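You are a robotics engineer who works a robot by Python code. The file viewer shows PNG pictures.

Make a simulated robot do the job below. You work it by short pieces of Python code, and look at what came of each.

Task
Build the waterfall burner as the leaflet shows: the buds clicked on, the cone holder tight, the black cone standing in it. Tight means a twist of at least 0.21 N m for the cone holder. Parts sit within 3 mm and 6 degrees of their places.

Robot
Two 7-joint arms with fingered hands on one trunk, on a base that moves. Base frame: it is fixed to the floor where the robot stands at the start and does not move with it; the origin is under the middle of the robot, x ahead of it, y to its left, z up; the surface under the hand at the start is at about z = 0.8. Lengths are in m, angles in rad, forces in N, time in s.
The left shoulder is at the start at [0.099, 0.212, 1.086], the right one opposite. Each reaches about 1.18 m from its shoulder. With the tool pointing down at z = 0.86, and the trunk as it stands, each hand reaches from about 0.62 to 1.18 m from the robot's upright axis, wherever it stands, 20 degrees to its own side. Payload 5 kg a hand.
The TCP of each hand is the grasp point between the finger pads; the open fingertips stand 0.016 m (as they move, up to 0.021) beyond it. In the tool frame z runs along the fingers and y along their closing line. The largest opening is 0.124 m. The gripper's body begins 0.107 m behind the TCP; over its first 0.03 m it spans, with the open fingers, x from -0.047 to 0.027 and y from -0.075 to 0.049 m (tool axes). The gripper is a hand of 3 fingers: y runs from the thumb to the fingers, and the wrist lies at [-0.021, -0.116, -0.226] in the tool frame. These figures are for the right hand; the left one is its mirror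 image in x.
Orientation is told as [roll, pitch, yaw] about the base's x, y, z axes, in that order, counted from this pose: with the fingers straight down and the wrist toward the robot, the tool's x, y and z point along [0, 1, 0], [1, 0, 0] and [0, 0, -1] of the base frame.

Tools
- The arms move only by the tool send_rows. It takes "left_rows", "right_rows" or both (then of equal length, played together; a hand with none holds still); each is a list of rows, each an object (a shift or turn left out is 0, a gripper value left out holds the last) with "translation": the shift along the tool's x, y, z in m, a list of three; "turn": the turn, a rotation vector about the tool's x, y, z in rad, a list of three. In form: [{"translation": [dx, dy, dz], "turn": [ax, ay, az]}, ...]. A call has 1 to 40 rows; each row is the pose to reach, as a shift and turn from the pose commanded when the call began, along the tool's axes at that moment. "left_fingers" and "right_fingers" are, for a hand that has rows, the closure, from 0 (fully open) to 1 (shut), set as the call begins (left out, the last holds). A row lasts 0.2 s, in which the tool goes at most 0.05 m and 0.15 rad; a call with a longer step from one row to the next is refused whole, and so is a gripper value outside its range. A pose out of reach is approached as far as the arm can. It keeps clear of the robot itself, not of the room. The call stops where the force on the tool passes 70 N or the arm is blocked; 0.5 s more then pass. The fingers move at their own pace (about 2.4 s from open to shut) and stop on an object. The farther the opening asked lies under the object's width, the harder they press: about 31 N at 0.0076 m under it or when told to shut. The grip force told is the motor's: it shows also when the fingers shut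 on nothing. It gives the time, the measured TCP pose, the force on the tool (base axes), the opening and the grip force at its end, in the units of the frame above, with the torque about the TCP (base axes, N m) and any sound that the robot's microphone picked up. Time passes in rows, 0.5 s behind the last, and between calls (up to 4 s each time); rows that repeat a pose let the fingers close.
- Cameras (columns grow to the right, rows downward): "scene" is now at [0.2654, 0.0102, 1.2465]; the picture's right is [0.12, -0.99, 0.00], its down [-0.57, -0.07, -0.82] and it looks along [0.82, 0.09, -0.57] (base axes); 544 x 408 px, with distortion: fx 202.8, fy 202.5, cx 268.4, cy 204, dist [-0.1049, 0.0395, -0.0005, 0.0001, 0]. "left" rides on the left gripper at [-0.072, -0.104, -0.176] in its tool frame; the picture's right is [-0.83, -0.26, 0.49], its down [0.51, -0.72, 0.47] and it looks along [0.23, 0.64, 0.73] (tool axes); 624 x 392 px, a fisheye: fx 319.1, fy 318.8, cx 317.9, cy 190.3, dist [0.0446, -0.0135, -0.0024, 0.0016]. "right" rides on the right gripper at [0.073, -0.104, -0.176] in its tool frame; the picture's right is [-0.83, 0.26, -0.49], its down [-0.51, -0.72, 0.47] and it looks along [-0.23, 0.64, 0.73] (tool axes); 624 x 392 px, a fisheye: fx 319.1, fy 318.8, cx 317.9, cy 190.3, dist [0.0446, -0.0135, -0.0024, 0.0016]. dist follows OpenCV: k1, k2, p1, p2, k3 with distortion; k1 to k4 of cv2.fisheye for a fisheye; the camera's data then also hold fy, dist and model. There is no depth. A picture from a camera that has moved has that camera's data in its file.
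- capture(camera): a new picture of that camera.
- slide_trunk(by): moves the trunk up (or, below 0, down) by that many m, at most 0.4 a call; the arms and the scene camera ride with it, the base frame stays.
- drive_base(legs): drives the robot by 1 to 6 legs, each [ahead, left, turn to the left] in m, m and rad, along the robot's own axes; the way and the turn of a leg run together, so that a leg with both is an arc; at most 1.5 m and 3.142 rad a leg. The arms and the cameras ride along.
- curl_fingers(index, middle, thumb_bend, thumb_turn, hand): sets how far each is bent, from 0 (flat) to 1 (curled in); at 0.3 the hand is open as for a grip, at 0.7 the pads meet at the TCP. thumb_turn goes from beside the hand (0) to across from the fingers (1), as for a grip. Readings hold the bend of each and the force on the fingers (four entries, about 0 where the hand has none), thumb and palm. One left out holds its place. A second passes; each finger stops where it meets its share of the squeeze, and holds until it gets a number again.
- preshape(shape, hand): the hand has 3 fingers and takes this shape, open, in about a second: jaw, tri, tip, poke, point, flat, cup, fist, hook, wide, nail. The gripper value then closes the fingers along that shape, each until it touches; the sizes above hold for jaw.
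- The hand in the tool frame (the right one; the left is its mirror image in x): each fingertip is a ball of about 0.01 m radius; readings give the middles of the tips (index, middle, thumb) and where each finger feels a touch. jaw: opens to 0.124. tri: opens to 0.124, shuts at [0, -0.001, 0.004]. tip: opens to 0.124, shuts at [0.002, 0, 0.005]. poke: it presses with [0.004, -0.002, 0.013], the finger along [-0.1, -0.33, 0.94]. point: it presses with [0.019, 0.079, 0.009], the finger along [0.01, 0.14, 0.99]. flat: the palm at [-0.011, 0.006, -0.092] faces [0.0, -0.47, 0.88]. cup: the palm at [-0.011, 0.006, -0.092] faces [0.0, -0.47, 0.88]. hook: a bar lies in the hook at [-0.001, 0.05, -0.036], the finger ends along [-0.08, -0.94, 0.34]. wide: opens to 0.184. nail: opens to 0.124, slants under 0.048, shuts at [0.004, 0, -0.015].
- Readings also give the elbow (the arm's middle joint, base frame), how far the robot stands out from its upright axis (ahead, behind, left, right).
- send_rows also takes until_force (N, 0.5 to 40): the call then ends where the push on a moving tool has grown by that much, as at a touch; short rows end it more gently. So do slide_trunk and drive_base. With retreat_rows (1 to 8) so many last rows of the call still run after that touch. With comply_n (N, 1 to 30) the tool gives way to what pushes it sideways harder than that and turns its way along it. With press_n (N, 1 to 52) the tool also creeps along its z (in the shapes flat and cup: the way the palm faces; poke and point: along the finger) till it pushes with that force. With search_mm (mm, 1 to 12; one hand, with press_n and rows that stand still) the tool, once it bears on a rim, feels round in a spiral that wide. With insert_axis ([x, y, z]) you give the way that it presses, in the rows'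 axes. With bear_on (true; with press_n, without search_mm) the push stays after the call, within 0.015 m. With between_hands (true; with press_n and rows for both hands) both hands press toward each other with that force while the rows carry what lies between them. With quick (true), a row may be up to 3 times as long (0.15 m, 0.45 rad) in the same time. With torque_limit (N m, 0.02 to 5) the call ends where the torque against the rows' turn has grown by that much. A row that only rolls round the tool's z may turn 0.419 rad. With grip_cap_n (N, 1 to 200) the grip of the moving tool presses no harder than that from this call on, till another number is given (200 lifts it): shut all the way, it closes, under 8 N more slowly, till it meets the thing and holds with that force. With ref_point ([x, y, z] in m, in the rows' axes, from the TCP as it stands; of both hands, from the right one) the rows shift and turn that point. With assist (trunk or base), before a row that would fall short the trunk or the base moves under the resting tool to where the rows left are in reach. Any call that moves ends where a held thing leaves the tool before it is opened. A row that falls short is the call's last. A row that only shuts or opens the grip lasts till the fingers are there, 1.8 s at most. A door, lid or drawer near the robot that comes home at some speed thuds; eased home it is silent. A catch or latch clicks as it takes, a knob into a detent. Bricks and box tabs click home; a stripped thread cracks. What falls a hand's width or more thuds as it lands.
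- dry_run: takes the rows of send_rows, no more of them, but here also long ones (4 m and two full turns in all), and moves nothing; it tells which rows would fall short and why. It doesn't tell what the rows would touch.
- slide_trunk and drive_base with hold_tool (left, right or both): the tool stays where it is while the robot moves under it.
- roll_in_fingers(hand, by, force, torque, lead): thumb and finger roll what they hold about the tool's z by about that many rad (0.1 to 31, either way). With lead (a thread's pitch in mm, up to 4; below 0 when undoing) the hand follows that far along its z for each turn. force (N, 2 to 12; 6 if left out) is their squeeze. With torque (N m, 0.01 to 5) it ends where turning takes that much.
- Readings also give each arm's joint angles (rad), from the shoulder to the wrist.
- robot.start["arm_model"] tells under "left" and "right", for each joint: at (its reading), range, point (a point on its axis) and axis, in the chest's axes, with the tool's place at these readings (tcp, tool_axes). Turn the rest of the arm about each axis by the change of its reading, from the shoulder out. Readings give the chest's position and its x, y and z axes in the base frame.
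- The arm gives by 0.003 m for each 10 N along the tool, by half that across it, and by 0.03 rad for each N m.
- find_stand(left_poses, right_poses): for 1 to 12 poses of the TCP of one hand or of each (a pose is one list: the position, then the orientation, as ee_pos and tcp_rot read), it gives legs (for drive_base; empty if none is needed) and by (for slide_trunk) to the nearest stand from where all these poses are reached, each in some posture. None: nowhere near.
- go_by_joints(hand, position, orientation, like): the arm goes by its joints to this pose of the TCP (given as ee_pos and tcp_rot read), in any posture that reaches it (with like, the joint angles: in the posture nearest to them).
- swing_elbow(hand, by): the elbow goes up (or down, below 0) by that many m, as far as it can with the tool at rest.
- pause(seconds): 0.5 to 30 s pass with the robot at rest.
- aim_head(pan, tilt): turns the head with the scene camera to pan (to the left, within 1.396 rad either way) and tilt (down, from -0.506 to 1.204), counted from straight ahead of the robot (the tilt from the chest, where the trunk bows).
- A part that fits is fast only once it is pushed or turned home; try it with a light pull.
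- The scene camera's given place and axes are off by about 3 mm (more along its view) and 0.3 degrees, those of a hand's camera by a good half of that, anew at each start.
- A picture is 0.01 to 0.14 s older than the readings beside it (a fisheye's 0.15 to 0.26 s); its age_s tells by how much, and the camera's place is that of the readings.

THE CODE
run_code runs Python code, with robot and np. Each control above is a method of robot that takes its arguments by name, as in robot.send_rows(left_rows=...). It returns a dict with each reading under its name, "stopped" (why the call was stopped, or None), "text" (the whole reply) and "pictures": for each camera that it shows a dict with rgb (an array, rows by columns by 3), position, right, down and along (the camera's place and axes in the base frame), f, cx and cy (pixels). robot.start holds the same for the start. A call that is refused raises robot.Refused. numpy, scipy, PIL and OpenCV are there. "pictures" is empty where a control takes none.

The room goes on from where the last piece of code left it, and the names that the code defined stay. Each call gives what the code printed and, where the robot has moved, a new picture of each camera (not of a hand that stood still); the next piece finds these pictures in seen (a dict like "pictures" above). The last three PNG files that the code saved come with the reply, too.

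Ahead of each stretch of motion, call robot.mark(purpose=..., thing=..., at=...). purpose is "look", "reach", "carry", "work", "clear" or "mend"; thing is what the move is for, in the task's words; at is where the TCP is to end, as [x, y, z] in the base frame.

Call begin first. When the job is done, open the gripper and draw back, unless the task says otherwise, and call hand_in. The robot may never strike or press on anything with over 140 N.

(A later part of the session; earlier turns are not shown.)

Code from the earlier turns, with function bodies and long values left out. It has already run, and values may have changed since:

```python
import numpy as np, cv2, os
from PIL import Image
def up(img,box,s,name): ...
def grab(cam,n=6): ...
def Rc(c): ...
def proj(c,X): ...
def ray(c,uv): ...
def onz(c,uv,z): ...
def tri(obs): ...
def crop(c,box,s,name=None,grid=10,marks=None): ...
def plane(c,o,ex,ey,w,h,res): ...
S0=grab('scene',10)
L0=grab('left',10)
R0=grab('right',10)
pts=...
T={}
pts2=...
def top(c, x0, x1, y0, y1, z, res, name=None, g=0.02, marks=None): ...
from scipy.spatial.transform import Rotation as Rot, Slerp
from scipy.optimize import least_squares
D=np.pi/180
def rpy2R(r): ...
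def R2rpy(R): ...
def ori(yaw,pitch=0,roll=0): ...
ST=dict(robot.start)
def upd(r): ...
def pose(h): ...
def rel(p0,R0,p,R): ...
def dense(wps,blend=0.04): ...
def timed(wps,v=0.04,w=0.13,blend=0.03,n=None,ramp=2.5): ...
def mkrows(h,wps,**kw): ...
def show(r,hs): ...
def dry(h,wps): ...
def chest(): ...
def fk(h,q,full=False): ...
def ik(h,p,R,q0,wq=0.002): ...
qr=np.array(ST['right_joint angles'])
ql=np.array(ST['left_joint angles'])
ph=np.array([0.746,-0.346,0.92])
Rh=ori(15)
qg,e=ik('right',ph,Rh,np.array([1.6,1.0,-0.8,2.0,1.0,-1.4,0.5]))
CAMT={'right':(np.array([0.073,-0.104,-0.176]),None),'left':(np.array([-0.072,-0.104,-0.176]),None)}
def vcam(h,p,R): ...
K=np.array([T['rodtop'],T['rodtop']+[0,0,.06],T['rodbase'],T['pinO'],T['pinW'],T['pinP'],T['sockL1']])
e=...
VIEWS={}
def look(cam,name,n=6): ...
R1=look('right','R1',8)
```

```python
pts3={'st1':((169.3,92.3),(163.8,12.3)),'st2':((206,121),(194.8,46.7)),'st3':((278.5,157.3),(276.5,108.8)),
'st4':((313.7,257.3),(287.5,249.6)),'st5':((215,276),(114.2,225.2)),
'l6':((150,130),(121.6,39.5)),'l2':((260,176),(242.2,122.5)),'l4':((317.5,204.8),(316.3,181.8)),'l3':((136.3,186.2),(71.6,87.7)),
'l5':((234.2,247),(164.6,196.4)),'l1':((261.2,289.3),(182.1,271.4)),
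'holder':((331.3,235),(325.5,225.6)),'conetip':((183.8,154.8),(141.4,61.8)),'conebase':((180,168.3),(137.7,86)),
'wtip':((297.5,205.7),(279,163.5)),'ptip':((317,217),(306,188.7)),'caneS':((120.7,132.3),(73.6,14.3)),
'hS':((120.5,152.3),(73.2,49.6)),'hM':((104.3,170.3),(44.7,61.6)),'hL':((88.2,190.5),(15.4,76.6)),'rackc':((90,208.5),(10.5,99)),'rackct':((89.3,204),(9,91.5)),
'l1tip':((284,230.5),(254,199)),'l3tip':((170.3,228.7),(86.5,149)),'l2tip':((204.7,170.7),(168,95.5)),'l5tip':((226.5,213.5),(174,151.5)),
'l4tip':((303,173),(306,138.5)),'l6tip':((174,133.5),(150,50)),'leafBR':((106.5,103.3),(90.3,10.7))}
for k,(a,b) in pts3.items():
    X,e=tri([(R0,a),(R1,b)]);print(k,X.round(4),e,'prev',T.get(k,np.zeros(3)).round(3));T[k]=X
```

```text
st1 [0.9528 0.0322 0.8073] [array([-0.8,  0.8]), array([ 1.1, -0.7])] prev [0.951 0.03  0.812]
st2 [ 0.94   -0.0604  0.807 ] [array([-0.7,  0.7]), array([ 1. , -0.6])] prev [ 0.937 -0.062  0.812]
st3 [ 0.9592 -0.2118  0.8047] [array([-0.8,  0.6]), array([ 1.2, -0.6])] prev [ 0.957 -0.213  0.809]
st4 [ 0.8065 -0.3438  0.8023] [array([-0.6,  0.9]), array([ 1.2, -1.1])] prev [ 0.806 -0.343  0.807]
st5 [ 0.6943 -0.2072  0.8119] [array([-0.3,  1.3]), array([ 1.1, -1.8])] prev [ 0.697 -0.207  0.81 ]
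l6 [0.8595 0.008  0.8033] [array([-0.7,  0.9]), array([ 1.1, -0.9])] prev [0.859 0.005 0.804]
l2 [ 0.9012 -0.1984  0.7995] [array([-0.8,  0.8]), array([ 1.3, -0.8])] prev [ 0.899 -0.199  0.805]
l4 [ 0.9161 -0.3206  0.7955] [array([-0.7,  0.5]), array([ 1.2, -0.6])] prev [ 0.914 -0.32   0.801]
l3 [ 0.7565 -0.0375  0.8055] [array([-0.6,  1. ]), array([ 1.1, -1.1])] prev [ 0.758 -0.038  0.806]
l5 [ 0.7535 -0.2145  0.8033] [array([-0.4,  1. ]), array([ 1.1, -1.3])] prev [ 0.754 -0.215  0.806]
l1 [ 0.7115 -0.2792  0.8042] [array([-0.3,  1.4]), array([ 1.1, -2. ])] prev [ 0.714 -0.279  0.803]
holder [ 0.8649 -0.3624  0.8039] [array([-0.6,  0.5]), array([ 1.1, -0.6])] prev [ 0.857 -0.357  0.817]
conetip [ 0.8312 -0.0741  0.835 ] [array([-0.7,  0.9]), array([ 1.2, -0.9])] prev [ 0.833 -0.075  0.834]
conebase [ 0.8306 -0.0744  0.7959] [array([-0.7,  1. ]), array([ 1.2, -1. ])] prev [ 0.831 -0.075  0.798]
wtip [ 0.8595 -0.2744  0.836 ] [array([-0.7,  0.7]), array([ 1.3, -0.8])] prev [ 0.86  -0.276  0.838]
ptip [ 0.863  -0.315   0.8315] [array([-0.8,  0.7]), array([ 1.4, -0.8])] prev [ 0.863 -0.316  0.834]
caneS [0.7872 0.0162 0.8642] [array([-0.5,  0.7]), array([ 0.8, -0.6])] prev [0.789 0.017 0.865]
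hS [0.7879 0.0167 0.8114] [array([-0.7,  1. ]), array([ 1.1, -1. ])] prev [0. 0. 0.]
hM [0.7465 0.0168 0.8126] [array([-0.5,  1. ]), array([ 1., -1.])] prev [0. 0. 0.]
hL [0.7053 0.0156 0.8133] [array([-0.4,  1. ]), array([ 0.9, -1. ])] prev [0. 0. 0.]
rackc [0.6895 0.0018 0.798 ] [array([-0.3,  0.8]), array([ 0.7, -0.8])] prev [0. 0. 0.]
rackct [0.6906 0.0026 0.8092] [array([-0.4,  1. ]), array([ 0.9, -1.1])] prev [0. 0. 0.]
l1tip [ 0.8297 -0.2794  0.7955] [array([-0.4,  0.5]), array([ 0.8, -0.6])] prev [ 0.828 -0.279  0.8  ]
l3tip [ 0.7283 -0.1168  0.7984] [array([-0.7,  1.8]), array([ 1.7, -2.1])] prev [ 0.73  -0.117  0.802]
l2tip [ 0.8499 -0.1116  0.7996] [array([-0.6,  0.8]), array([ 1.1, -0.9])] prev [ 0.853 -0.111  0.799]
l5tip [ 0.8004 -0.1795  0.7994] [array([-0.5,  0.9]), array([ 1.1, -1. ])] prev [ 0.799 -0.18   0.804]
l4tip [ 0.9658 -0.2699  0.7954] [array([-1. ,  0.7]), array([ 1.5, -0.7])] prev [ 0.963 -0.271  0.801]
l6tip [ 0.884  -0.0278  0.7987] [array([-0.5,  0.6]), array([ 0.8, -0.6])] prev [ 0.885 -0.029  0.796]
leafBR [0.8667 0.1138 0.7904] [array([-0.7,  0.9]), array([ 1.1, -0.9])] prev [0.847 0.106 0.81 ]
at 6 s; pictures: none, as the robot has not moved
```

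```python
R0['cam']='right';R0['tcp']=(np.array(robot.start['right_ee_pos']),rpy2R(robot.start['right_tcp_rot']));VIEWS['R0']=R0
L0['cam']='left';L0['tcp']=(np.array(robot.start['left_ee_pos']),rpy2R(robot.start['left_tcp_rot']));VIEWS['L0']=L0
S0['cam']='scene';VIEWS['S0']=S0
for c in(R0,R1):
    p,R=c['tcp'];print((R.T@(c['position']-p)).round(4),(Rc(c)@R).round(4).tolist())
print(ST['robot x, y, heading'],ST['chest position'],ST['chest axes'])
for i in range(3):
    c=robot.capture(camera='right');print(c['pictures']['right']['position'],c['pictures']['right']['along'],list(c.keys()))
c=robot.capture(camera='scene')['pictures']['scene'];print(c['position'],c['along'])
p,R=fk('right',ST['right_joint angles']);print(p,R2rpy(R)/D)
```

```text
[ 0.0731 -0.1039 -0.1755] [[-0.8313, 0.2617, -0.4904], [-0.5062, -0.721, 0.4733], [-0.2295, 0.6417, 0.7318]]
[ 0.0718 -0.104  -0.1756] [[-0.8289, 0.2628, -0.4937], [-0.508, -0.7229, 0.4683], [-0.2338, 0.6391, 0.7328]]
[0.0019, 0.0008, 0.003] [0.0834, 0.0004, 1.0963] [[0.8064, 0.0, -0.5913], [0.0, 1.0, 0.0001], [0.5913, 0.0, 0.8064]]
[ 0.6264 -0.3045  1.095 ] [ 0.6795 -0.059  -0.7313] ['stopped', 'text', 'taken', 'pictures']
[ 0.6264 -0.3045  1.095 ] [ 0.6795 -0.059  -0.7313] ['stopped', 'text', 'taken', 'pictures']
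[ 0.6264 -0.3045  1.095 ] [ 0.6795 -0.059  -0.7313] ['stopped', 'text', 'taken', 'pictures']
[0.266  0.0101 1.2445] [ 0.8157  0.0945 -0.5708]
[ 0.74577321 -0.34588968  0.91908369] [ 0.06190638 -0.01623845 14.95751182]
at 6 s; pictures: none, as the robot has not moved
```

```python
def fkst(h,st):
    global ST
    o=ST;ST=st
    try: return fk(h,st[h+'_joint angles'])
    finally: ST=o
for c,st in((R0,robot.start),(R1,ST)):
    p,R=fkst('right',st);print((R.T@(c['position']-p)).round(4),(Rc(c)@R).round(4).tolist())
OBS={}
def addobs(view,d):
    for k,uv in d.items(): OBS.setdefault(k,{})[view]=np.array(uv,float)
for k,(a,b) in pts.items():
    if not k.startswith('leaf') : addobs('S0',{k:a});addobs('L0',{k:b})
addobs('S0',{'leafBR':(260.5,210.3)});addobs('L0',{'leafBR':(541,177)})
for k,(a,b) in pts2.items():
    if 'tip' not in k and k!='l6': addobs('S0',{k:a})
for k,(a,b) in pts3.items():
    if not(k[0]=='l' and 'tip' in k): addobs('R0',{k:a});addobs('R1',{k:b})
addobs('S0',{'st6':(409.7,250.7)});addobs('R1',{'st6':(238.2,341.2)})
CAL={'right':np.zeros(6),'left':np.zeros(6),'scene':np.zeros(6)}
def corr(c,x=None):
    x=CAL[c['cam']] if x is None else x
    M=Rc(c);u,s,vt=np.linalg.svd(M);M=u@vt
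    d=dict(c);d['position']=c['position']+M.T@x[:3]
    d['right'],d['down'],d['along']=Rot.from_rotvec(x[3:]).as_matrix()@M
    return d
def BA(sig=0.35,vp=0.0003,vr=0.0005,ZP={},verbose=True,only=None):
    names=[k for k in OBS if len(OBS[k])>=2 and (only is None or k in only)]
    vs=sorted({v for k in names for v in OBS[k]});cams=['right','left','scene']
    X0=np.array([tri([(corr(VIEWS[v]),uv) for v,uv in OBS[k].items()])[0] for k in names])
    x0=np.r_[np.concatenate([CAL[c] for c in cams]),np.zeros(6*len(vs)),X0.ravel()]
    idx={v:[i for i,k in enumerate(names) if v in OBS[k]] for v in vs}
    UV={v:np.array([OBS[names[i]][v] for i in idx[v]]) for v in vs}
    pr=np.r_[[.0017]*3,[.003]*3,[.0017]*3,[.003]*3,[.003]*3,[.0052]*3]
    def f(x,det=False):
        X=x[18+6*len(vs):].reshape(-1,3);out=[];dd={}
        for j,v in enumerate(vs):
            ci=cams.index(VIEWS[v]['cam']);c=corr(VIEWS[v],x[6*ci:6*ci+6]+x[18+6*j:24+6*j])
            e=proj(c,X[idx[v]])-UV[v];out.append(e.ravel()/sig);dd[v]=e
        if det:return dd
        out.append(x[:18]/pr);out.append((x[18:18+6*len(vs)].reshape(-1,6)/np.r_[[vp]*3,[vr]*3]).ravel())
        for grp,s in ZP.values():
            z=np.array([X[names.index(k),2] for k in grp if k in names])
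            if len(z): out.append((z-z.mean())/s)
        return np.concatenate(out)
    s=least_squares(f,x0,loss='soft_l1',f_scale=2.0,x_scale=0.001,max_nfev=30)
    for i,c in enumerate(cams):
        CAL[c]=s.x[6*i:6*i+6]
        if verbose:print(c,(CAL[c][:3]*1000).round(2),(CAL[c][3:]/D).round(3))
    dd=f(s.x,True)
    for j,v in enumerate(vs):
        VIEWS[v]['dx']=s.x[18+6*j:24+6*j]
        if verbose:print(v,len(dd[v]),'rms',np.sqrt((dd[v]**2).mean()).round(2),(s.x[18+6*j:21+6*j]*1000).round(2),(s.x[21+6*j:24+6*j]/D).round(3),[(names[i],e.round(1).tolist()) for i,e in zip(idx[v],dd[v]) if np.abs(e).max()>0.9])
    X=s.x[18+6*len(vs):].reshape(-1,3)
    for k,x in zip(names,X):T[k]=x
    return names
ZP={'st':(['st%d'%i for i in range(1,7)],0.0003),'l':(['l%d'%i for i in range(1,7)],0.0003),'pin':(['pinO','pinW','pinP'],.0003),'sock':(['sockR','sockL1','sockL2'],.0003)}
for k in BA(ZP=ZP):print(k,T[k].round(4))
```

```text
[ 0.0716 -0.1039 -0.1754] [[-0.8302, 0.2613, -0.4924], [-0.5073, -0.7204, 0.473], [-0.2309, 0.6425, 0.7306]]
[ 0.071  -0.1046 -0.1759] [[-0.8294, 0.2614, -0.4936], [-0.5076, -0.7217, 0.4708], [-0.2332, 0.641, 0.7312]]
right [ 2.45  2.75 -1.09] [ 0.316 -0.073  0.017]
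left [-1.18 -1.33  5.21] [-0.112  0.406  0.103]
scene [ 1.24  1.75 -4.74] [ 0.186 -0.195  0.032]
L0 9 rms 0.07 [-0.03 -0.04  0.09] [-0.003  0.007  0.003] []
R0 23 rms 0.2 [-0.16  0.46  0.01] [ 0.077  0.005 -0.001] []
R1 24 rms 0.16 [ 0.24 -0.35 -0.04] [-0.055 -0.007  0.001] []
S0 23 rms 0.2 [ 0.01  0.02 -0.04] [ 0.002 -0.002  0.   ] []
rodtop [0.7483 0.3449 0.9531]
rodbase [0.7496 0.3459 0.8118]
sockR [0.7443 0.2904 0.8206]
sockL1 [0.7568 0.3956 0.8206]
sockL2 [0.7199 0.4167 0.8205]
pinW [0.6906 0.2797 0.8127]
pinO [0.6453 0.2987 0.8127]
pinP [0.664  0.4065 0.8127]
leafBR [0.8616 0.1044 0.7928]
st1 [0.9477 0.0244 0.8086]
st2 [ 0.9346 -0.0676  0.8086]
st3 [ 0.951  -0.2181  0.8086]
st4 [ 0.7993 -0.3475  0.8086]
st5 [ 0.692  -0.2115  0.8088]
l2 [ 0.8941 -0.2047  0.8034]
l4 [ 0.9052 -0.3246  0.8033]
l3 [ 0.7545 -0.0419  0.8035]
l5 [ 0.7503 -0.2197  0.8034]
l1 [ 0.7085 -0.2841  0.8033]
holder [ 0.8541 -0.3648  0.8136]
conebase [ 0.8274 -0.0802  0.7959]
caneS [0.7856 0.0117 0.863 ]
l6 [0.8561 0.0017 0.8034]
conetip [ 0.8279 -0.0799  0.8351]
wtip [ 0.8528 -0.2794  0.8398]
ptip [ 0.8551 -0.3193  0.8369]
hS [0.7854 0.0113 0.8107]
hM [0.7443 0.0117 0.8118]
hL [0.7032 0.0109 0.8124]
rackc [ 0.6873 -0.0028  0.7971]
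rackct [ 0.6884 -0.0019  0.8082]
st6 [ 0.6919 -0.3631  0.8087]
at 6 s; pictures: none, as the robot has not moved
```

```python
def sph(c,X,r,n=40):
    v=X-c['position'];d=np.linalg.norm(v);v=v/d;a=np.cross(v,[0.3,0.5,0.1]);a/=np.linalg.norm(a);b=np.cross(v,a)
    t=np.linspace(0,2*np.pi,n,endpoint=False)
    return proj(c,X+r*d/np.sqrt(d*d-r*r)*(np.cos(t)[:,None]*a+np.sin(t)[:,None]*b))
p,R=fk('right',ST['right_joint angles'])
tips=[p+R@np.array(t) for t in ST['right_fingertips']]
im1=crop(R1,(300,140,400,220),7,marks=np.vstack([sph(R1,t,0.01) for t in tips]))
im2=crop(R1,(300,140,400,220),7,marks=np.vstack([sph(corr(R1),t,0.01) for t in tips]))
im3=crop(R1,(250,310,350,390),7,marks=np.vstack([sph(R1,t,0.01) for t in tips]))
im4=crop(R1,(250,310,350,390),7,marks=np.vstack([sph(corr(R1),t,0.01) for t in tips]))
Image.fromarray(np.vstack([np.hstack([im1,im2]),np.hstack([im3,im4])])).save('a.png')
```

```text
at 6 s; pictures: a.png
```

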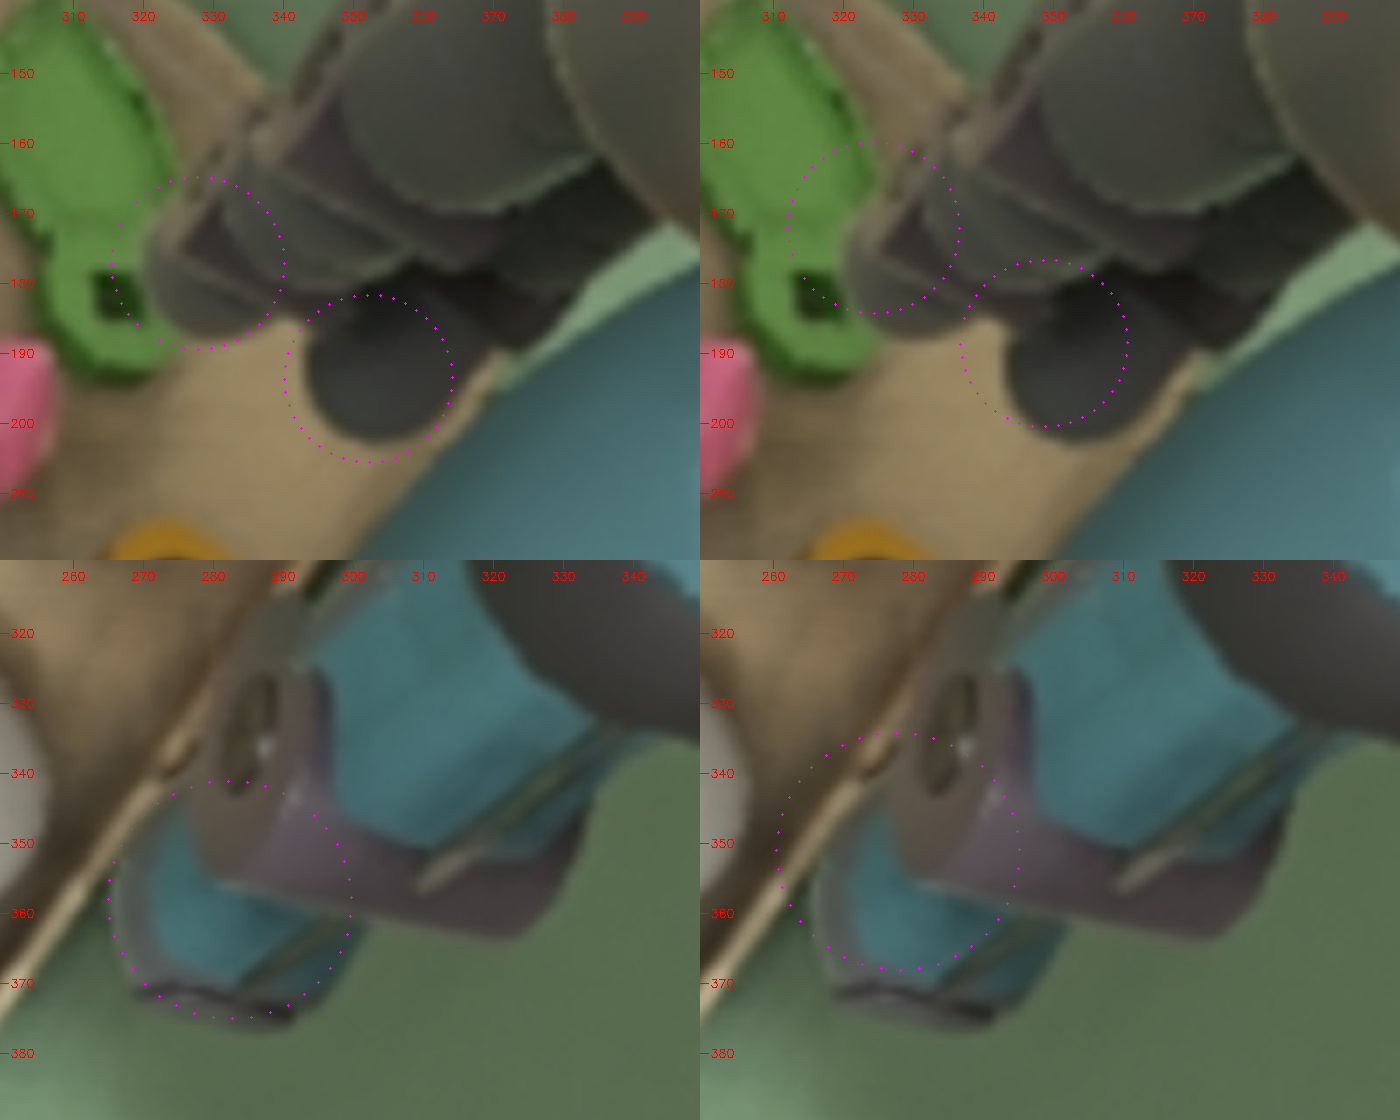

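```python
def BA(sig=0.35,ZP={},verbose=True,only=None,vp=0.0006,vr=0.0015,skip=()):
    OB={k:{v:u for v,u in o.items() if v not in skip} for k,o in OBS.items()}
    names=[k for k in OB if len(OB[k])>=2 and (only is None or k in only)]
    vs=sorted({v for k in names for v in OB[k]});cams=['right','left','scene']
    X0=np.array([tri([(corr(VIEWS[v]),uv) for v,uv in OB[k].items()])[0] for k in names])
    x0=np.r_[np.concatenate([CAL[c] for c in cams]),np.zeros(6*len(vs)),X0.ravel()]
    idx={v:[i for i,k in enumerate(names) if v in OB[k]] for v in vs}
    UV={v:np.array([OB[names[i]][v] for i in idx[v]]) for v in vs}
    pr=np.r_[[.001]*3,[.002]*3,[.001]*3,[.002]*3,[.003]*3,[.0052]*3]
    pv=np.array([np.r_[[vp]*3,[vr]*3]*(3 if v=='R0' else 1) for v in vs])
    def f(x,det=False):
        X=x[18+6*len(vs):].reshape(-1,3);out=[];dd={}
        for j,v in enumerate(vs):
            ci=cams.index(VIEWS[v]['cam']);c=corr(VIEWS[v],x[6*ci:6*ci+6]+x[18+6*j:24+6*j])
            e=proj(c,X[idx[v]])-UV[v];out.append(e.ravel()/sig);dd[v]=e
        if det:return dd
        out.append(x[:18]/pr);out.append((x[18:18+6*len(vs)].reshape(-1,6)/pv).ravel())
        for grp,s in ZP.values():
            z=np.array([X[names.index(k),2] for k in grp if k in names])
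            if len(z): out.append((z-z.mean())/s)
        return np.concatenate(out)
    s=least_squares(f,x0,x_scale=0.001,max_nfev=30)
    for i,c in enumerate(cams):
        CAL[c]=s.x[6*i:6*i+6]
        if verbose:print(c,(CAL[c][:3]*1000).round(2),(CAL[c][3:]/D).round(3))
    dd=f(s.x,True)
    for j,v in enumerate(vs):
        VIEWS[v]['dx']=s.x[18+6*j:24+6*j]
        if verbose:print(v,len(dd[v]),'rms',np.sqrt((dd[v]**2).mean()).round(2),(s.x[18+6*j:21+6*j]*1000).round(2),(s.x[21+6*j:24+6*j]/D).round(3),[(names[i],e.round(1).tolist()) for i,e in zip(idx[v],dd[v]) if np.abs(e).max()>0.9])
    X=s.x[18+6*len(vs):].reshape(-1,3)
    for k,x in zip(names,X):T[k]=x
    return names
def V(n):
    c=VIEWS[n];return corr(c,CAL[c['cam']]+c.get('dx',0))
print({k:T[k].round(4).tolist() for k in BA(ZP=ZP)})
def revol(c,base,prof,n=48,axis=None):
    t=np.linspace(0,2*np.pi,n,endpoint=False)
    P=np.vstack([np.c_[r*np.cos(t),r*np.sin(t),np.full(n,z)] for z,r in prof])
    if axis is not None: P=P@axis.T
    uv=proj(c,P+base).astype(np.float32)
    h=cv2.convexHull(uv)[:,0,:];h=np.vstack([h,h[:1]]);s=np.r_[0,np.cumsum(np.linalg.norm(np.diff(h,axis=0),axis=1))]
    u=np.linspace(0,s[-1],50);return np.c_[np.interp(u,s,h[:,0]),np.interp(u,s,h[:,1])]
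BUD=[(0,.009),(.007,.009),(.011,.0105),(.016,.0115),(.021,.011),(.026,.0095),(.032,.006),(.040,.0008)]
zf=T['wtip'][2]-0.04
bw=np.r_[T['wtip'][:2],zf];bp=np.r_[T['ptip'][:2],zf];bo=np.r_[onz(V('R1'),(267,291.3),zf+0.018)[:2],zf];print(bw,bp,bo)
ims=[]
for n,box in(('R1',(245,155,325,310)),('R0',(270,170,350,325))):
    ims.append(crop(V(n),box,7,marks=np.vstack([revol(V(n),b,BUD) for b in(bw,bp,bo)])))
Image.fromarray(np.hstack(ims)).save('a.png')
```

```text
right [-0.42  0.37 -1.24] [-0.03   0.057  0.049]
left [-0.19 -0.7   1.44] [-0.07   0.136  0.075]
scene [ 2.18  0.51 -2.53] [ 0.153 -0.017  0.117]
L0 9 rms 0.1 [-0.07 -0.25  0.52] [-0.039  0.076  0.042] []
R0 23 rms 0.15 [-0.16  0.11  0.1 ] [ 0.54  -0.033  0.111] []
R1 24 rms 0.11 [-0.13  0.12 -0.46] [-0.077  0.036  0.015] []
S0 23 rms 0.21 [ 0.09  0.02 -0.1 ] [ 0.013 -0.001  0.01 ] []
{'rodtop': [0.7445, 0.3423, 0.9564], 'rodbase': [0.7453, 0.3429, 0.8172], 'sockR': [0.74, 0.2879, 0.8258], 'sockL1': [0.7525, 0.3922, 0.8258], 'sockL2': [0.7159, 0.4131, 0.8257], 'pinW': [0.6867, 0.2773, 0.8182], 'pinO': [0.6418, 0.2961, 0.8182], 'pinP': [0.6605, 0.4031, 0.8182], 'leafBR': [0.8555, 0.1036, 0.7997], 'st1': [0.941, 0.0257, 0.8144], 'st2': [0.9283, -0.065, 0.8145], 'st3': [0.9447, -0.2132, 0.8145], 'st4': [0.7958, -0.341, 0.8144], 'st5': [0.69, -0.2079, 0.8145], 'l2': [0.889, -0.2002, 0.8089], 'l4': [0.9001, -0.3182, 0.8089], 'l3': [0.7511, -0.0401, 0.809], 'l5': [0.7475, -0.2156, 0.809], 'l1': [0.7066, -0.2792, 0.8089], 'holder': [0.8488, -0.3575, 0.8204], 'conebase': [0.823, -0.0777, 0.8016], 'caneS': [0.7816, 0.0129, 0.8676], 'l6': [0.8511, 0.0032, 0.809], 'conetip': [0.8237, -0.0773, 0.84], 'wtip': [0.8486, -0.274, 0.8447], 'ptip': [0.8505, -0.3131, 0.8423], 'hS': [0.7814, 0.0124, 0.8163], 'hM': [0.741, 0.0129, 0.817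], 'hL': [0.7006, 0.0122, 0.8172], 'rackc': [0.685, -0.0013, 0.8019], 'rackct': [0.6861, -0.0004, 0.8128], 'st6': [0.6906, -0.3567, 0.8145]}
[ 0.84856954 -0.27403873  0.80471981] [ 0.85047465 -0.3131153   0.80471981] [ 0.74220094 -0.34880832  0.80471981]
at 6 s; pictures: a.png
```

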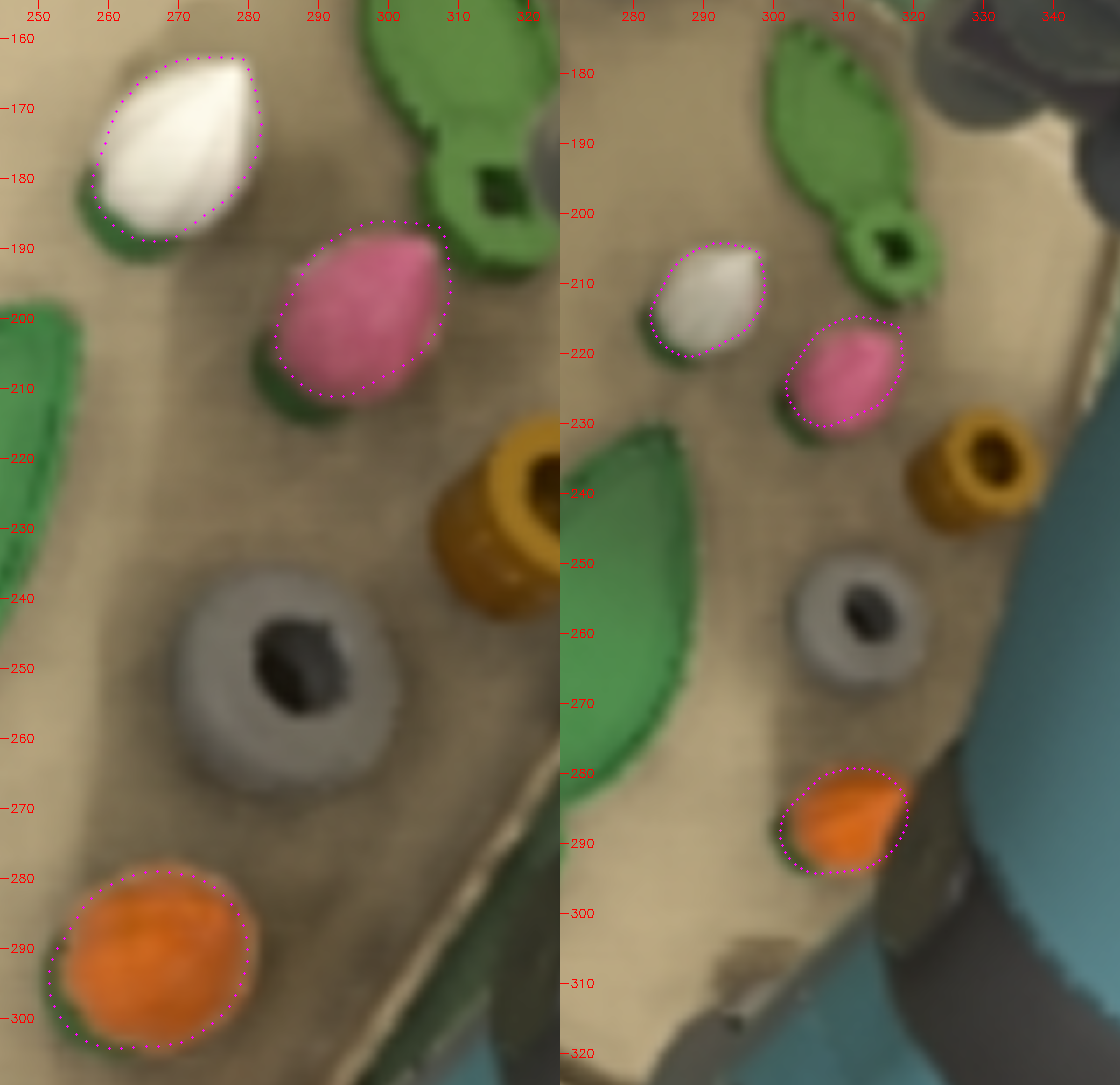

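```python
def move(h,wps,fingers=None,v=0.04,w=0.13,blend=0.03,hold=0,ramp=2.5,quiet=False,**kw):
    rows=mkrows(h,wps,v=v,w=w,blend=blend,ramp=ramp);rows+= [rows[-1]]*hold
    a={h+'_rows':rows}
    if fingers is not None:a[h+'_fingers']=fingers
    r=upd(robot.send_rows(**a,**kw))
    if not quiet: show(r,[h])
    return r
def move2(wl,wr,fl=None,fr=None,v=0.04,w=0.13,blend=0.03,**kw):
    n=max(len(mkrows('left',wl,v=v,w=w,blend=blend)),len(mkrows('right',wr,v=v,w=w,blend=blend)))
    a={'left_rows':mkrows('left',wl,v=v,w=w,blend=blend,n=n),'right_rows':mkrows('right',wr,v=v,w=w,blend=blend,n=n)}
    if fl is not None:a['left_fingers']=fl
    if fr is not None:a['right_fingers']=fr
    r=upd(robot.send_rows(**a,**kw));show(r,['left','right']);return r
def clo(wd): return float(np.clip(1-wd/0.124,0,1))
LW=(np.array([0.69,0.60,0.95]),ori(-25,-25))
Rg=ori(15);pg=np.r_[0.742,-0.3485,0.862]-Rg@np.array([-0.004,0.001,0])
robot.mark(purpose='reach',thing='orange bud',at=pg.tolist())
r=move2([(np.array([0.72,0.55,1.08]),ori(-15,-15)),LW],[(pg,Rg)],fr=clo(0.042),blend=0.06)
```

```text
left pos [0.6938, 0.6005, 0.9494] rpy [  0.1 -25.3 -25.2] F [0.2, -0.3, -0.2] T [0.03, -0.02, 0.01] w 0.1237 gf 0.1
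  tips [[-0.009, 0.0713, 0.0041], [0.0158, 0.0721, 0.0056], [0.0002, -0.0712, 0.0013]] ff [0.0, 0.0, 0.0, 0.1, 0.0, 0.1] q [0.867, 0.909, 0.522, 1.74, 1.435, -1.374, -0.485] el [0.1931, 0.6012, 0.8232]
right pos [0.741, -0.3455, 0.8626] rpy [ 0.1 -0.1 15. ] F [-0.2, 0.5, 0.3] T [0.02, -0.02, -0.03] w 0.0415 gf 0.0
  tips [[0.0079, 0.0301, 0.005], [-0.015, 0.0297, 0.0044], [0.0005, -0.0308, 0.0034]] ff [0.0, 0.0, 0.0, 0.0, 0.0, 0.1] q [1.485, 1.138, -0.686, 1.979, 1.127, -1.281, 0.422] el [0.2829, -0.637, 0.9632]
   t: 8.8 | left joints allow a turn about the tool's z of: [2.618, -3.142] | right joints allow a turn about the tool's z of: [2.443, -3.316] | stopped: None
at 9 s; pictures: scene, right, left
```

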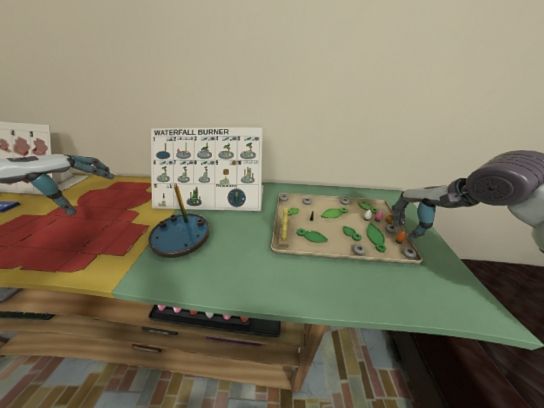

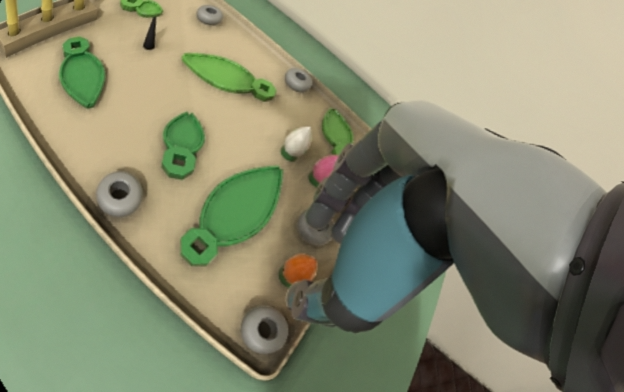

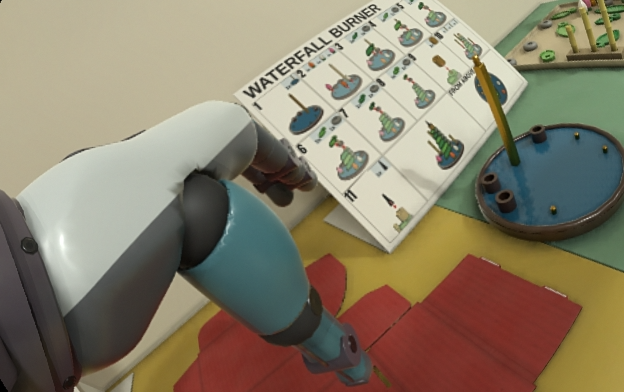

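```python
R2=look('right','R2');L1=look('left','L1',8)
BUD=[(0,.009),(.007,.009),(.012,.0105),(.018,.0115),(.023,.011),(.028,.0095),(.034,.006),(.042,.0008)]
zf=0.802;bo=np.array([0.742,-0.3485,zf]);bw=np.r_[T['wtip'][:2],zf]
ks=['l1','l5','l3','l2','st5','st6','st3','st2','conebase','conetip','wtip','hL','hM','hS']
crop(V('R2'),(170,110,350,360),5,'a.png',marks=np.vstack([revol(V('R2'),b,BUD) for b in(bw,bo)]+[proj(V('R2'),T[k]) for k in ks]))
crop(V('R2'),(0,0,320,230),4.5,'b.png',marks=np.vstack([proj(V('R2'),T[k]) for k in ks]))
ks2=['rodtop','rodbase','sockR','sockL1','sockL2','pinW','pinO','pinP']
crop(V('L1'),(460,40,624,245),6,'c.png',marks=np.vstack([proj(V('L1'),T[k]) for k in ks2]));
```

```text
at 9 s; pictures: a.png, b.png, c.png
```

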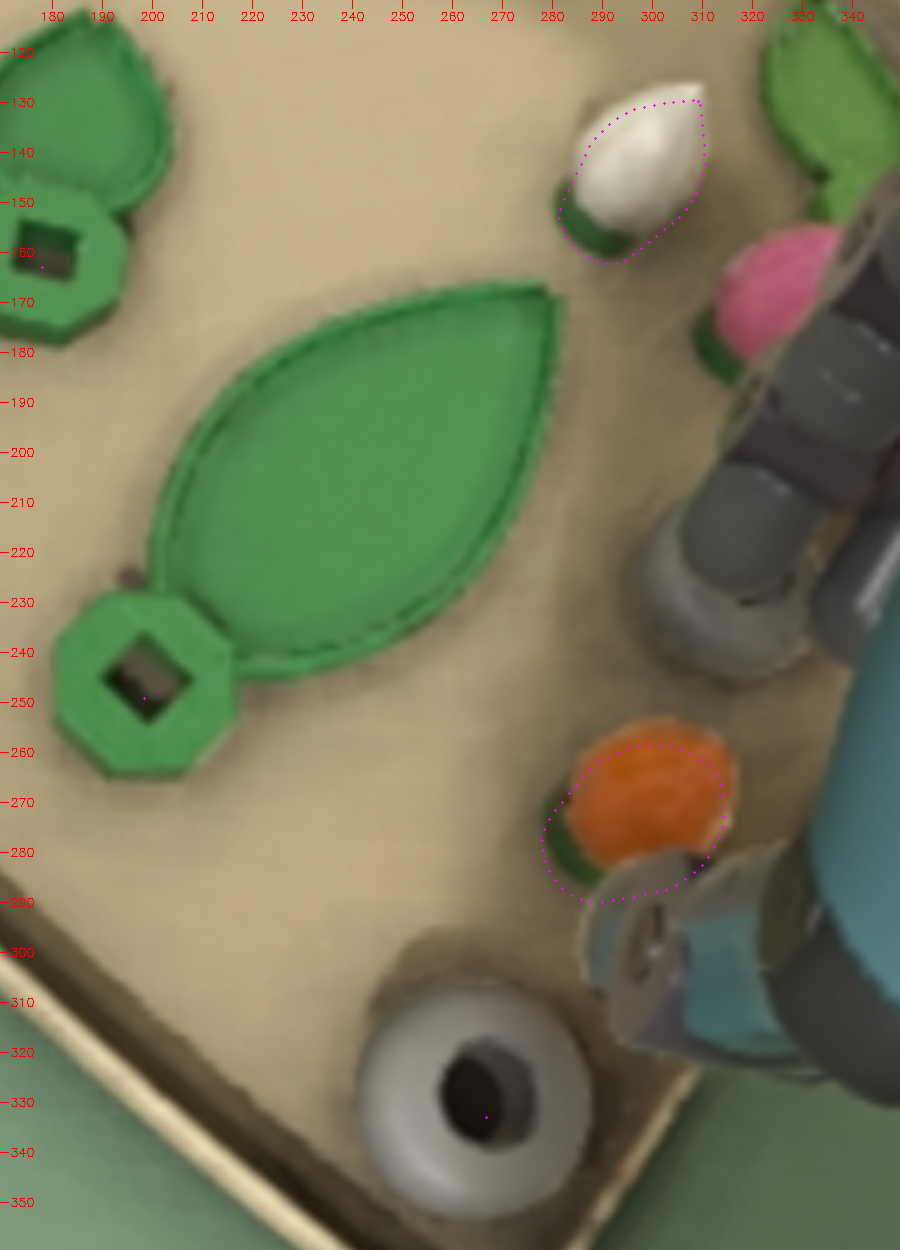

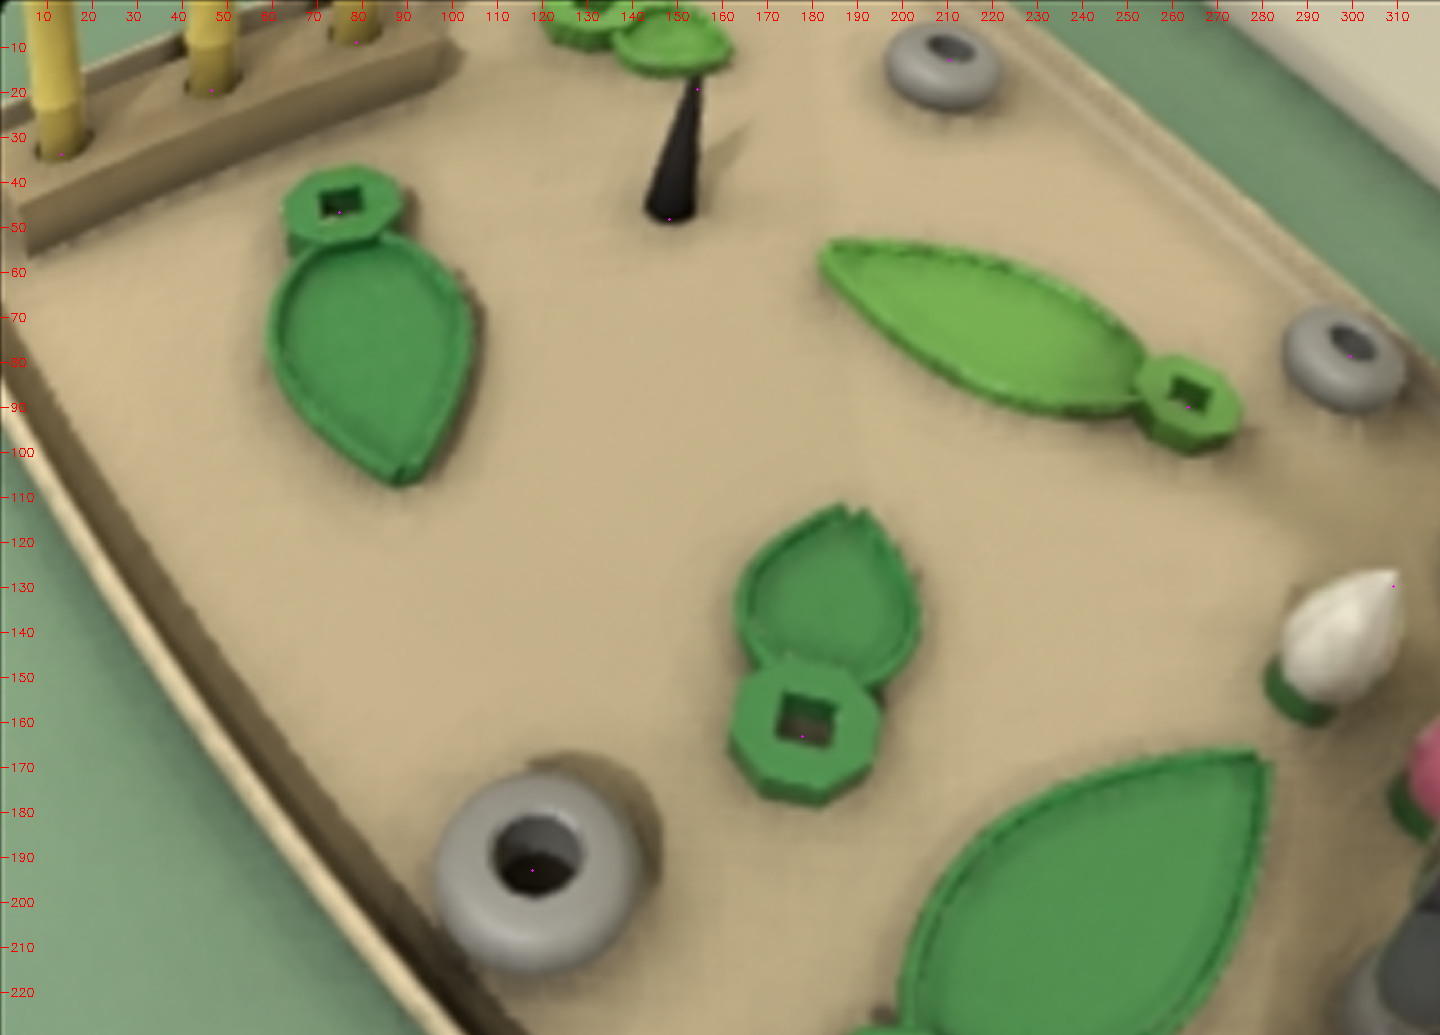

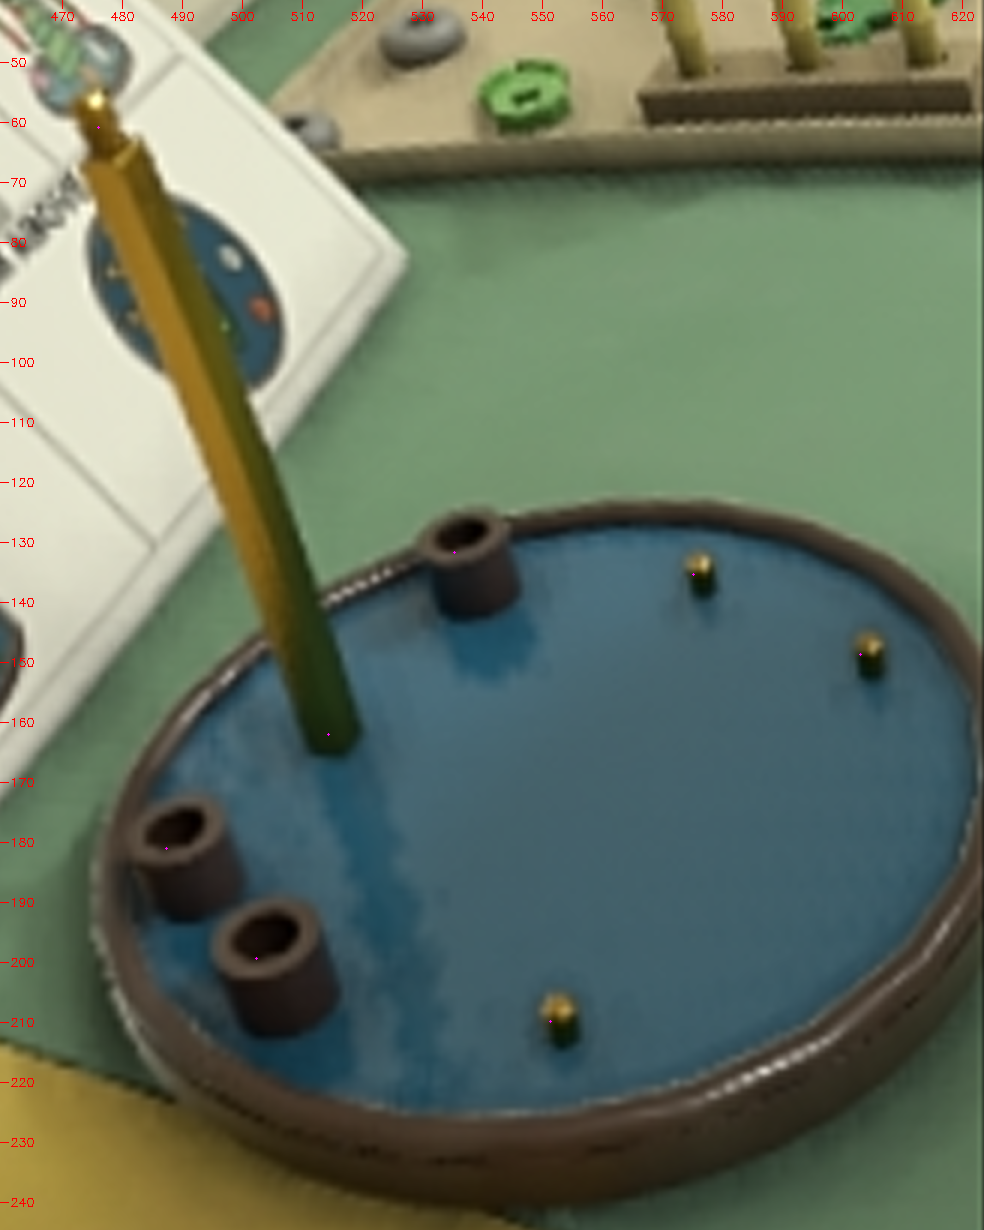

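```python
addobs('R2',{'l1':(199,245),'l5':(178.7,159.5),'l3':(75.2,44),'l2':(263.8,87.2),'st5':(118.9,189.5),'st6':(267.3,328.2),'st3':(300.3,75.8),'st2':(210.7,10.2),'conetip':(154.8,16.2),'conebase':(148.5,45.7),'wtip':(309.8,126.8),'hL':(13.5,31.6),'hM':(47,17.6),'hS':(78.7,6.8),'rackc':(6,57)})
addobs('L1',{'rodbase':(514.5,162),'sockR':(536.8,128.5),'sockL1':(488.6,177.2),'sockL2':(503.8,195.3),'pinW':(576.2,133.2),'pinO':(604.5,146.5),'pinP':(552.7,207),'leafBR':(527.7,82.5),'l6':(547.3,55.5),'rodtop':(474.7,55.5)})
OBS['rodtop']['S0']=np.array([175.0,183.6]);OBS['rodtop']['L0']=np.array([429.3,287.5])
import inspect
def BA(sig=0.35,ZP=ZP,verbose=True,only=None,vp=0.0007,vr=0.003,skip=()):
    OB={k:{v:u for v,u in o.items() if v not in skip} for k,o in OBS.items()}
    names=[k for k in OB if len(OB[k])>=2 and (only is None or k in only)]
    vs=sorted({v for k in names for v in OB[k]});cams=['right','left','scene']
    X0=np.array([tri([(corr(VIEWS[v]),uv) for v,uv in OB[k].items()])[0] for k in names])
    x0=np.r_[np.concatenate([CAL[c] for c in cams]),np.zeros(6*len(vs)),X0.ravel()]
    idx={v:[i for i,k in enumerate(names) if v in OB[k]] for v in vs}
    UV={v:np.array([OB[names[i]][v] for i in idx[v]]) for v in vs}
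    pr=np.r_[[.001]*3,[.002]*3,[.001]*3,[.002]*3,[.003]*3,[.0052]*3]
    pv=np.array([np.r_[[vp]*3,[vr]*3]*(0.3 if v[0]=='S' else 1) for v in vs])
    def f(x,det=False):
        X=x[18+6*len(vs):].reshape(-1,3);out=[];dd={}
        for j,v in enumerate(vs):
            ci=cams.index(VIEWS[v]['cam']);c=corr(VIEWS[v],x[6*ci:6*ci+6]+x[18+6*j:24+6*j])
            e=proj(c,X[idx[v]])-UV[v];out.append(e.ravel()/sig);dd[v]=e
        if det:return dd
        out.append(x[:18]/pr);out.append((x[18:18+6*len(vs)].reshape(-1,6)/pv).ravel())
        for grp,s in ZP.values():
            z=np.array([X[names.index(k),2] for k in grp if k in names])
            if len(z): out.append((z-z.mean())/s)
        return np.concatenate(out)
    s=least_squares(f,x0,x_scale=0.001,max_nfev=30)
    for i,c in enumerate(cams):
        CAL[c]=s.x[6*i:6*i+6]
        if verbose:print(c,(CAL[c][:3]*1000).round(2),(CAL[c][3:]/D).round(3))
    dd=f(s.x,True)
    for j,v in enumerate(vs):
        VIEWS[v]['dx']=s.x[18+6*j:24+6*j]
        if verbose:print(v,len(dd[v]),'rms',np.sqrt((dd[v]**2).mean()).round(2),(s.x[18+6*j:21+6*j]*1000).round(2),(s.x[21+6*j:24+6*j]/D).round(3),[(names[i],e.round(1).tolist()) for i,e in zip(idx[v],dd[v]) if np.abs(e).max()>0.8])
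    X=s.x[18+6*len(vs):].reshape(-1,3)
    for k,x in zip(names,X):T[k]=x
    return names
print({k:T[k].round(4).tolist() for k in BA()})
p,R=fk('right',ST['right_joint angles']);print(p,R2rpy(R)/D,(R.T@(R2['position']-p)).round(4),(Rc(R2)@R).round(4).tolist())
```

```text
right [-0.47  0.42 -1.27] [0.028 0.045 0.05 ]
left [-0.15 -0.34  1.46] [-0.013  0.135  0.086]
scene [ 2.52 -0.31 -2.4 ] [0.107 0.064 0.126]
L0 9 rms 0.22 [-0.14 -0.32  0.37] [-0.042  0.135  0.187] []
L1 10 rms 0.17 [0.07 0.16 0.34] [0.012 0.168 0.006] []
R0 23 rms 0.15 [ 0.07  0.19 -0.11] [0.282 0.022 0.124] []
R1 24 rms 0.16 [-0.26 -0.31 -0.21] [-0.379  0.024  0.036] []
R2 15 rms 0.14 [-0.04  0.33 -0.3 ] [ 0.161  0.056 -0.049] []
S0 23 rms 0.23 [ 0.01 -0.   -0.01] [0.003 0.002 0.004] []
{'rodtop': [0.7444, 0.3424, 0.9617], 'rodbase': [0.7459, 0.3436, 0.8166], 'sockR': [0.7387, 0.2879, 0.8297], 'sockL1': [0.7511, 0.3914, 0.8297], 'sockL2': [0.7147, 0.4121, 0.8297], 'pinW': [0.6864, 0.2773, 0.8203], 'pinO': [0.6414, 0.296, 0.8203], 'pinP': [0.6601, 0.4024, 0.8204], 'leafBR': [0.8556, 0.1046, 0.8014], 'st1': [0.9416, 0.0271, 0.8158], 'st2': [0.929, -0.0637, 0.8158], 'st3': [0.9457, -0.212, 0.8158], 'st4': [0.7966, -0.3397, 0.8158], 'st5': [0.6909, -0.2073, 0.8158], 'l2': [0.8897, -0.1991, 0.8102], 'l4': [0.9011, -0.3168, 0.8102], 'l3': [0.7516, -0.0393, 0.8103], 'l5': [0.7484, -0.2147, 0.8102], 'l1': [0.7075, -0.2782, 0.8101], 'holder': [0.8496, -0.3561, 0.8217], 'conebase': [0.8235, -0.0767, 0.8029], 'caneS': [0.7819, 0.0137, 0.8688], 'l6': [0.8516, 0.0043, 0.8102], 'conetip': [0.8238, -0.0767, 0.842], 'wtip': [0.8499, -0.2731, 0.8452], 'ptip': [0.8512, -0.3119, 0.8435], 'hS': [0.7817, 0.0133, 0.8174], 'hM': [0.7416, 0.0138, 0.8178], 'hL': [0.701, 0.0129, 0.8183], 'rackc': [0.6855, -0.0001, 0.8018], 'rackct':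 [0.6866, 0.0004, 0.8136], 'st6': [0.6918, -0.3553, 0.8158]}
[ 0.73964711 -0.34502445  0.86066153] [-0.10774791 -0.04781798 14.94785051] [ 0.0718 -0.1034 -0.1765] [[-0.8295, 0.2635, -0.4923], [-0.5091, -0.7195, 0.4725], [-0.2296, 0.6427, 0.731]]
at 9 s; pictures: none, as the robot has not moved
```

```python
HE={}
def orth(M):
    u,s,vt=np.linalg.svd(M);return u@vt
def sethe():
    for h in('right','left'):
        ts=[];Ms=[]
        for n,c in VIEWS.items():
            if c['cam']==h:
                p,R=c['tcp'];d=corr(c);ts.append(R.T@(d['position']-p));Ms.append(Rc(d)@R)
        HE[h]=(np.mean(ts,0),orth(np.mean(Ms,0)))
sethe();print(HE)
def truetcp(n):
    c=V(n);t,M=HE[c['cam']];R=Rc(c).T@M;return c['position']-R@t,R
for n in('R0','R1','R2','L0','L1'):
    p,R=truetcp(n);p0,R0_=VIEWS[n]['tcp'];print(n,((p-p0)*1000).round(1),(Rot.from_matrix(R@R0_.T).as_rotvec()/D).round(2))
zf=0.8027
bo=np.r_[onz(V('R2'),(300.3,268.7),zf+0.0195)[:2],zf];bw=np.r_[T['wtip'][:2],zf];bp=np.r_[T['ptip'][:2],zf];print(bo)
ims=[]
for n,box in(('R1',(245,155,325,310)),('R2',(265,120,345,295))):
    ims.append(crop(V(n),box,7,marks=np.vstack([revol(V(n),b,BUD) for b in(bw,bp,bo)])))
ims[0]=np.pad(ims[0],((0,ims[1].shape[0]-ims[0].shape[0]),(0,0),(0,0)))
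Image.fromarray(np.hstack(ims)).save('a.png')
```

```text
{'right': (array([ 0.07324791, -0.10537948, -0.17559468]), array([[-0.82905552,  0.26382514, -0.49301443],
       [-0.50894648, -0.72122685,  0.46989926],
       [-0.23160401,  0.64049054,  0.73220998]])), 'left': (array([-0.07226362, -0.10336973, -0.17529829]), array([[-0.83117496, -0.25716031,  0.4929673 ],
       [ 0.50373781, -0.72359636,  0.47186494],
       [ 0.23536441,  0.64052859,  0.73097655]]))}
R0 [-0.7  0.4 -0.1] [ 0.08  0.22 -0.07]
R1 [0.9 0.  0.9] [ 0.06 -0.15  0.15]
R2 [-1.1 -0.1 -0.8] [-0.12  0.05  0.02]
L0 [1.2 0.6 0.2] [-0.06 -0.18  0.16]
L1 [-0.1  0.4 -0.2] [ 0.06 -0.08  0.16]
[ 0.74440581 -0.34787998  0.8027    ]
at 9 s; pictures: a.png
```

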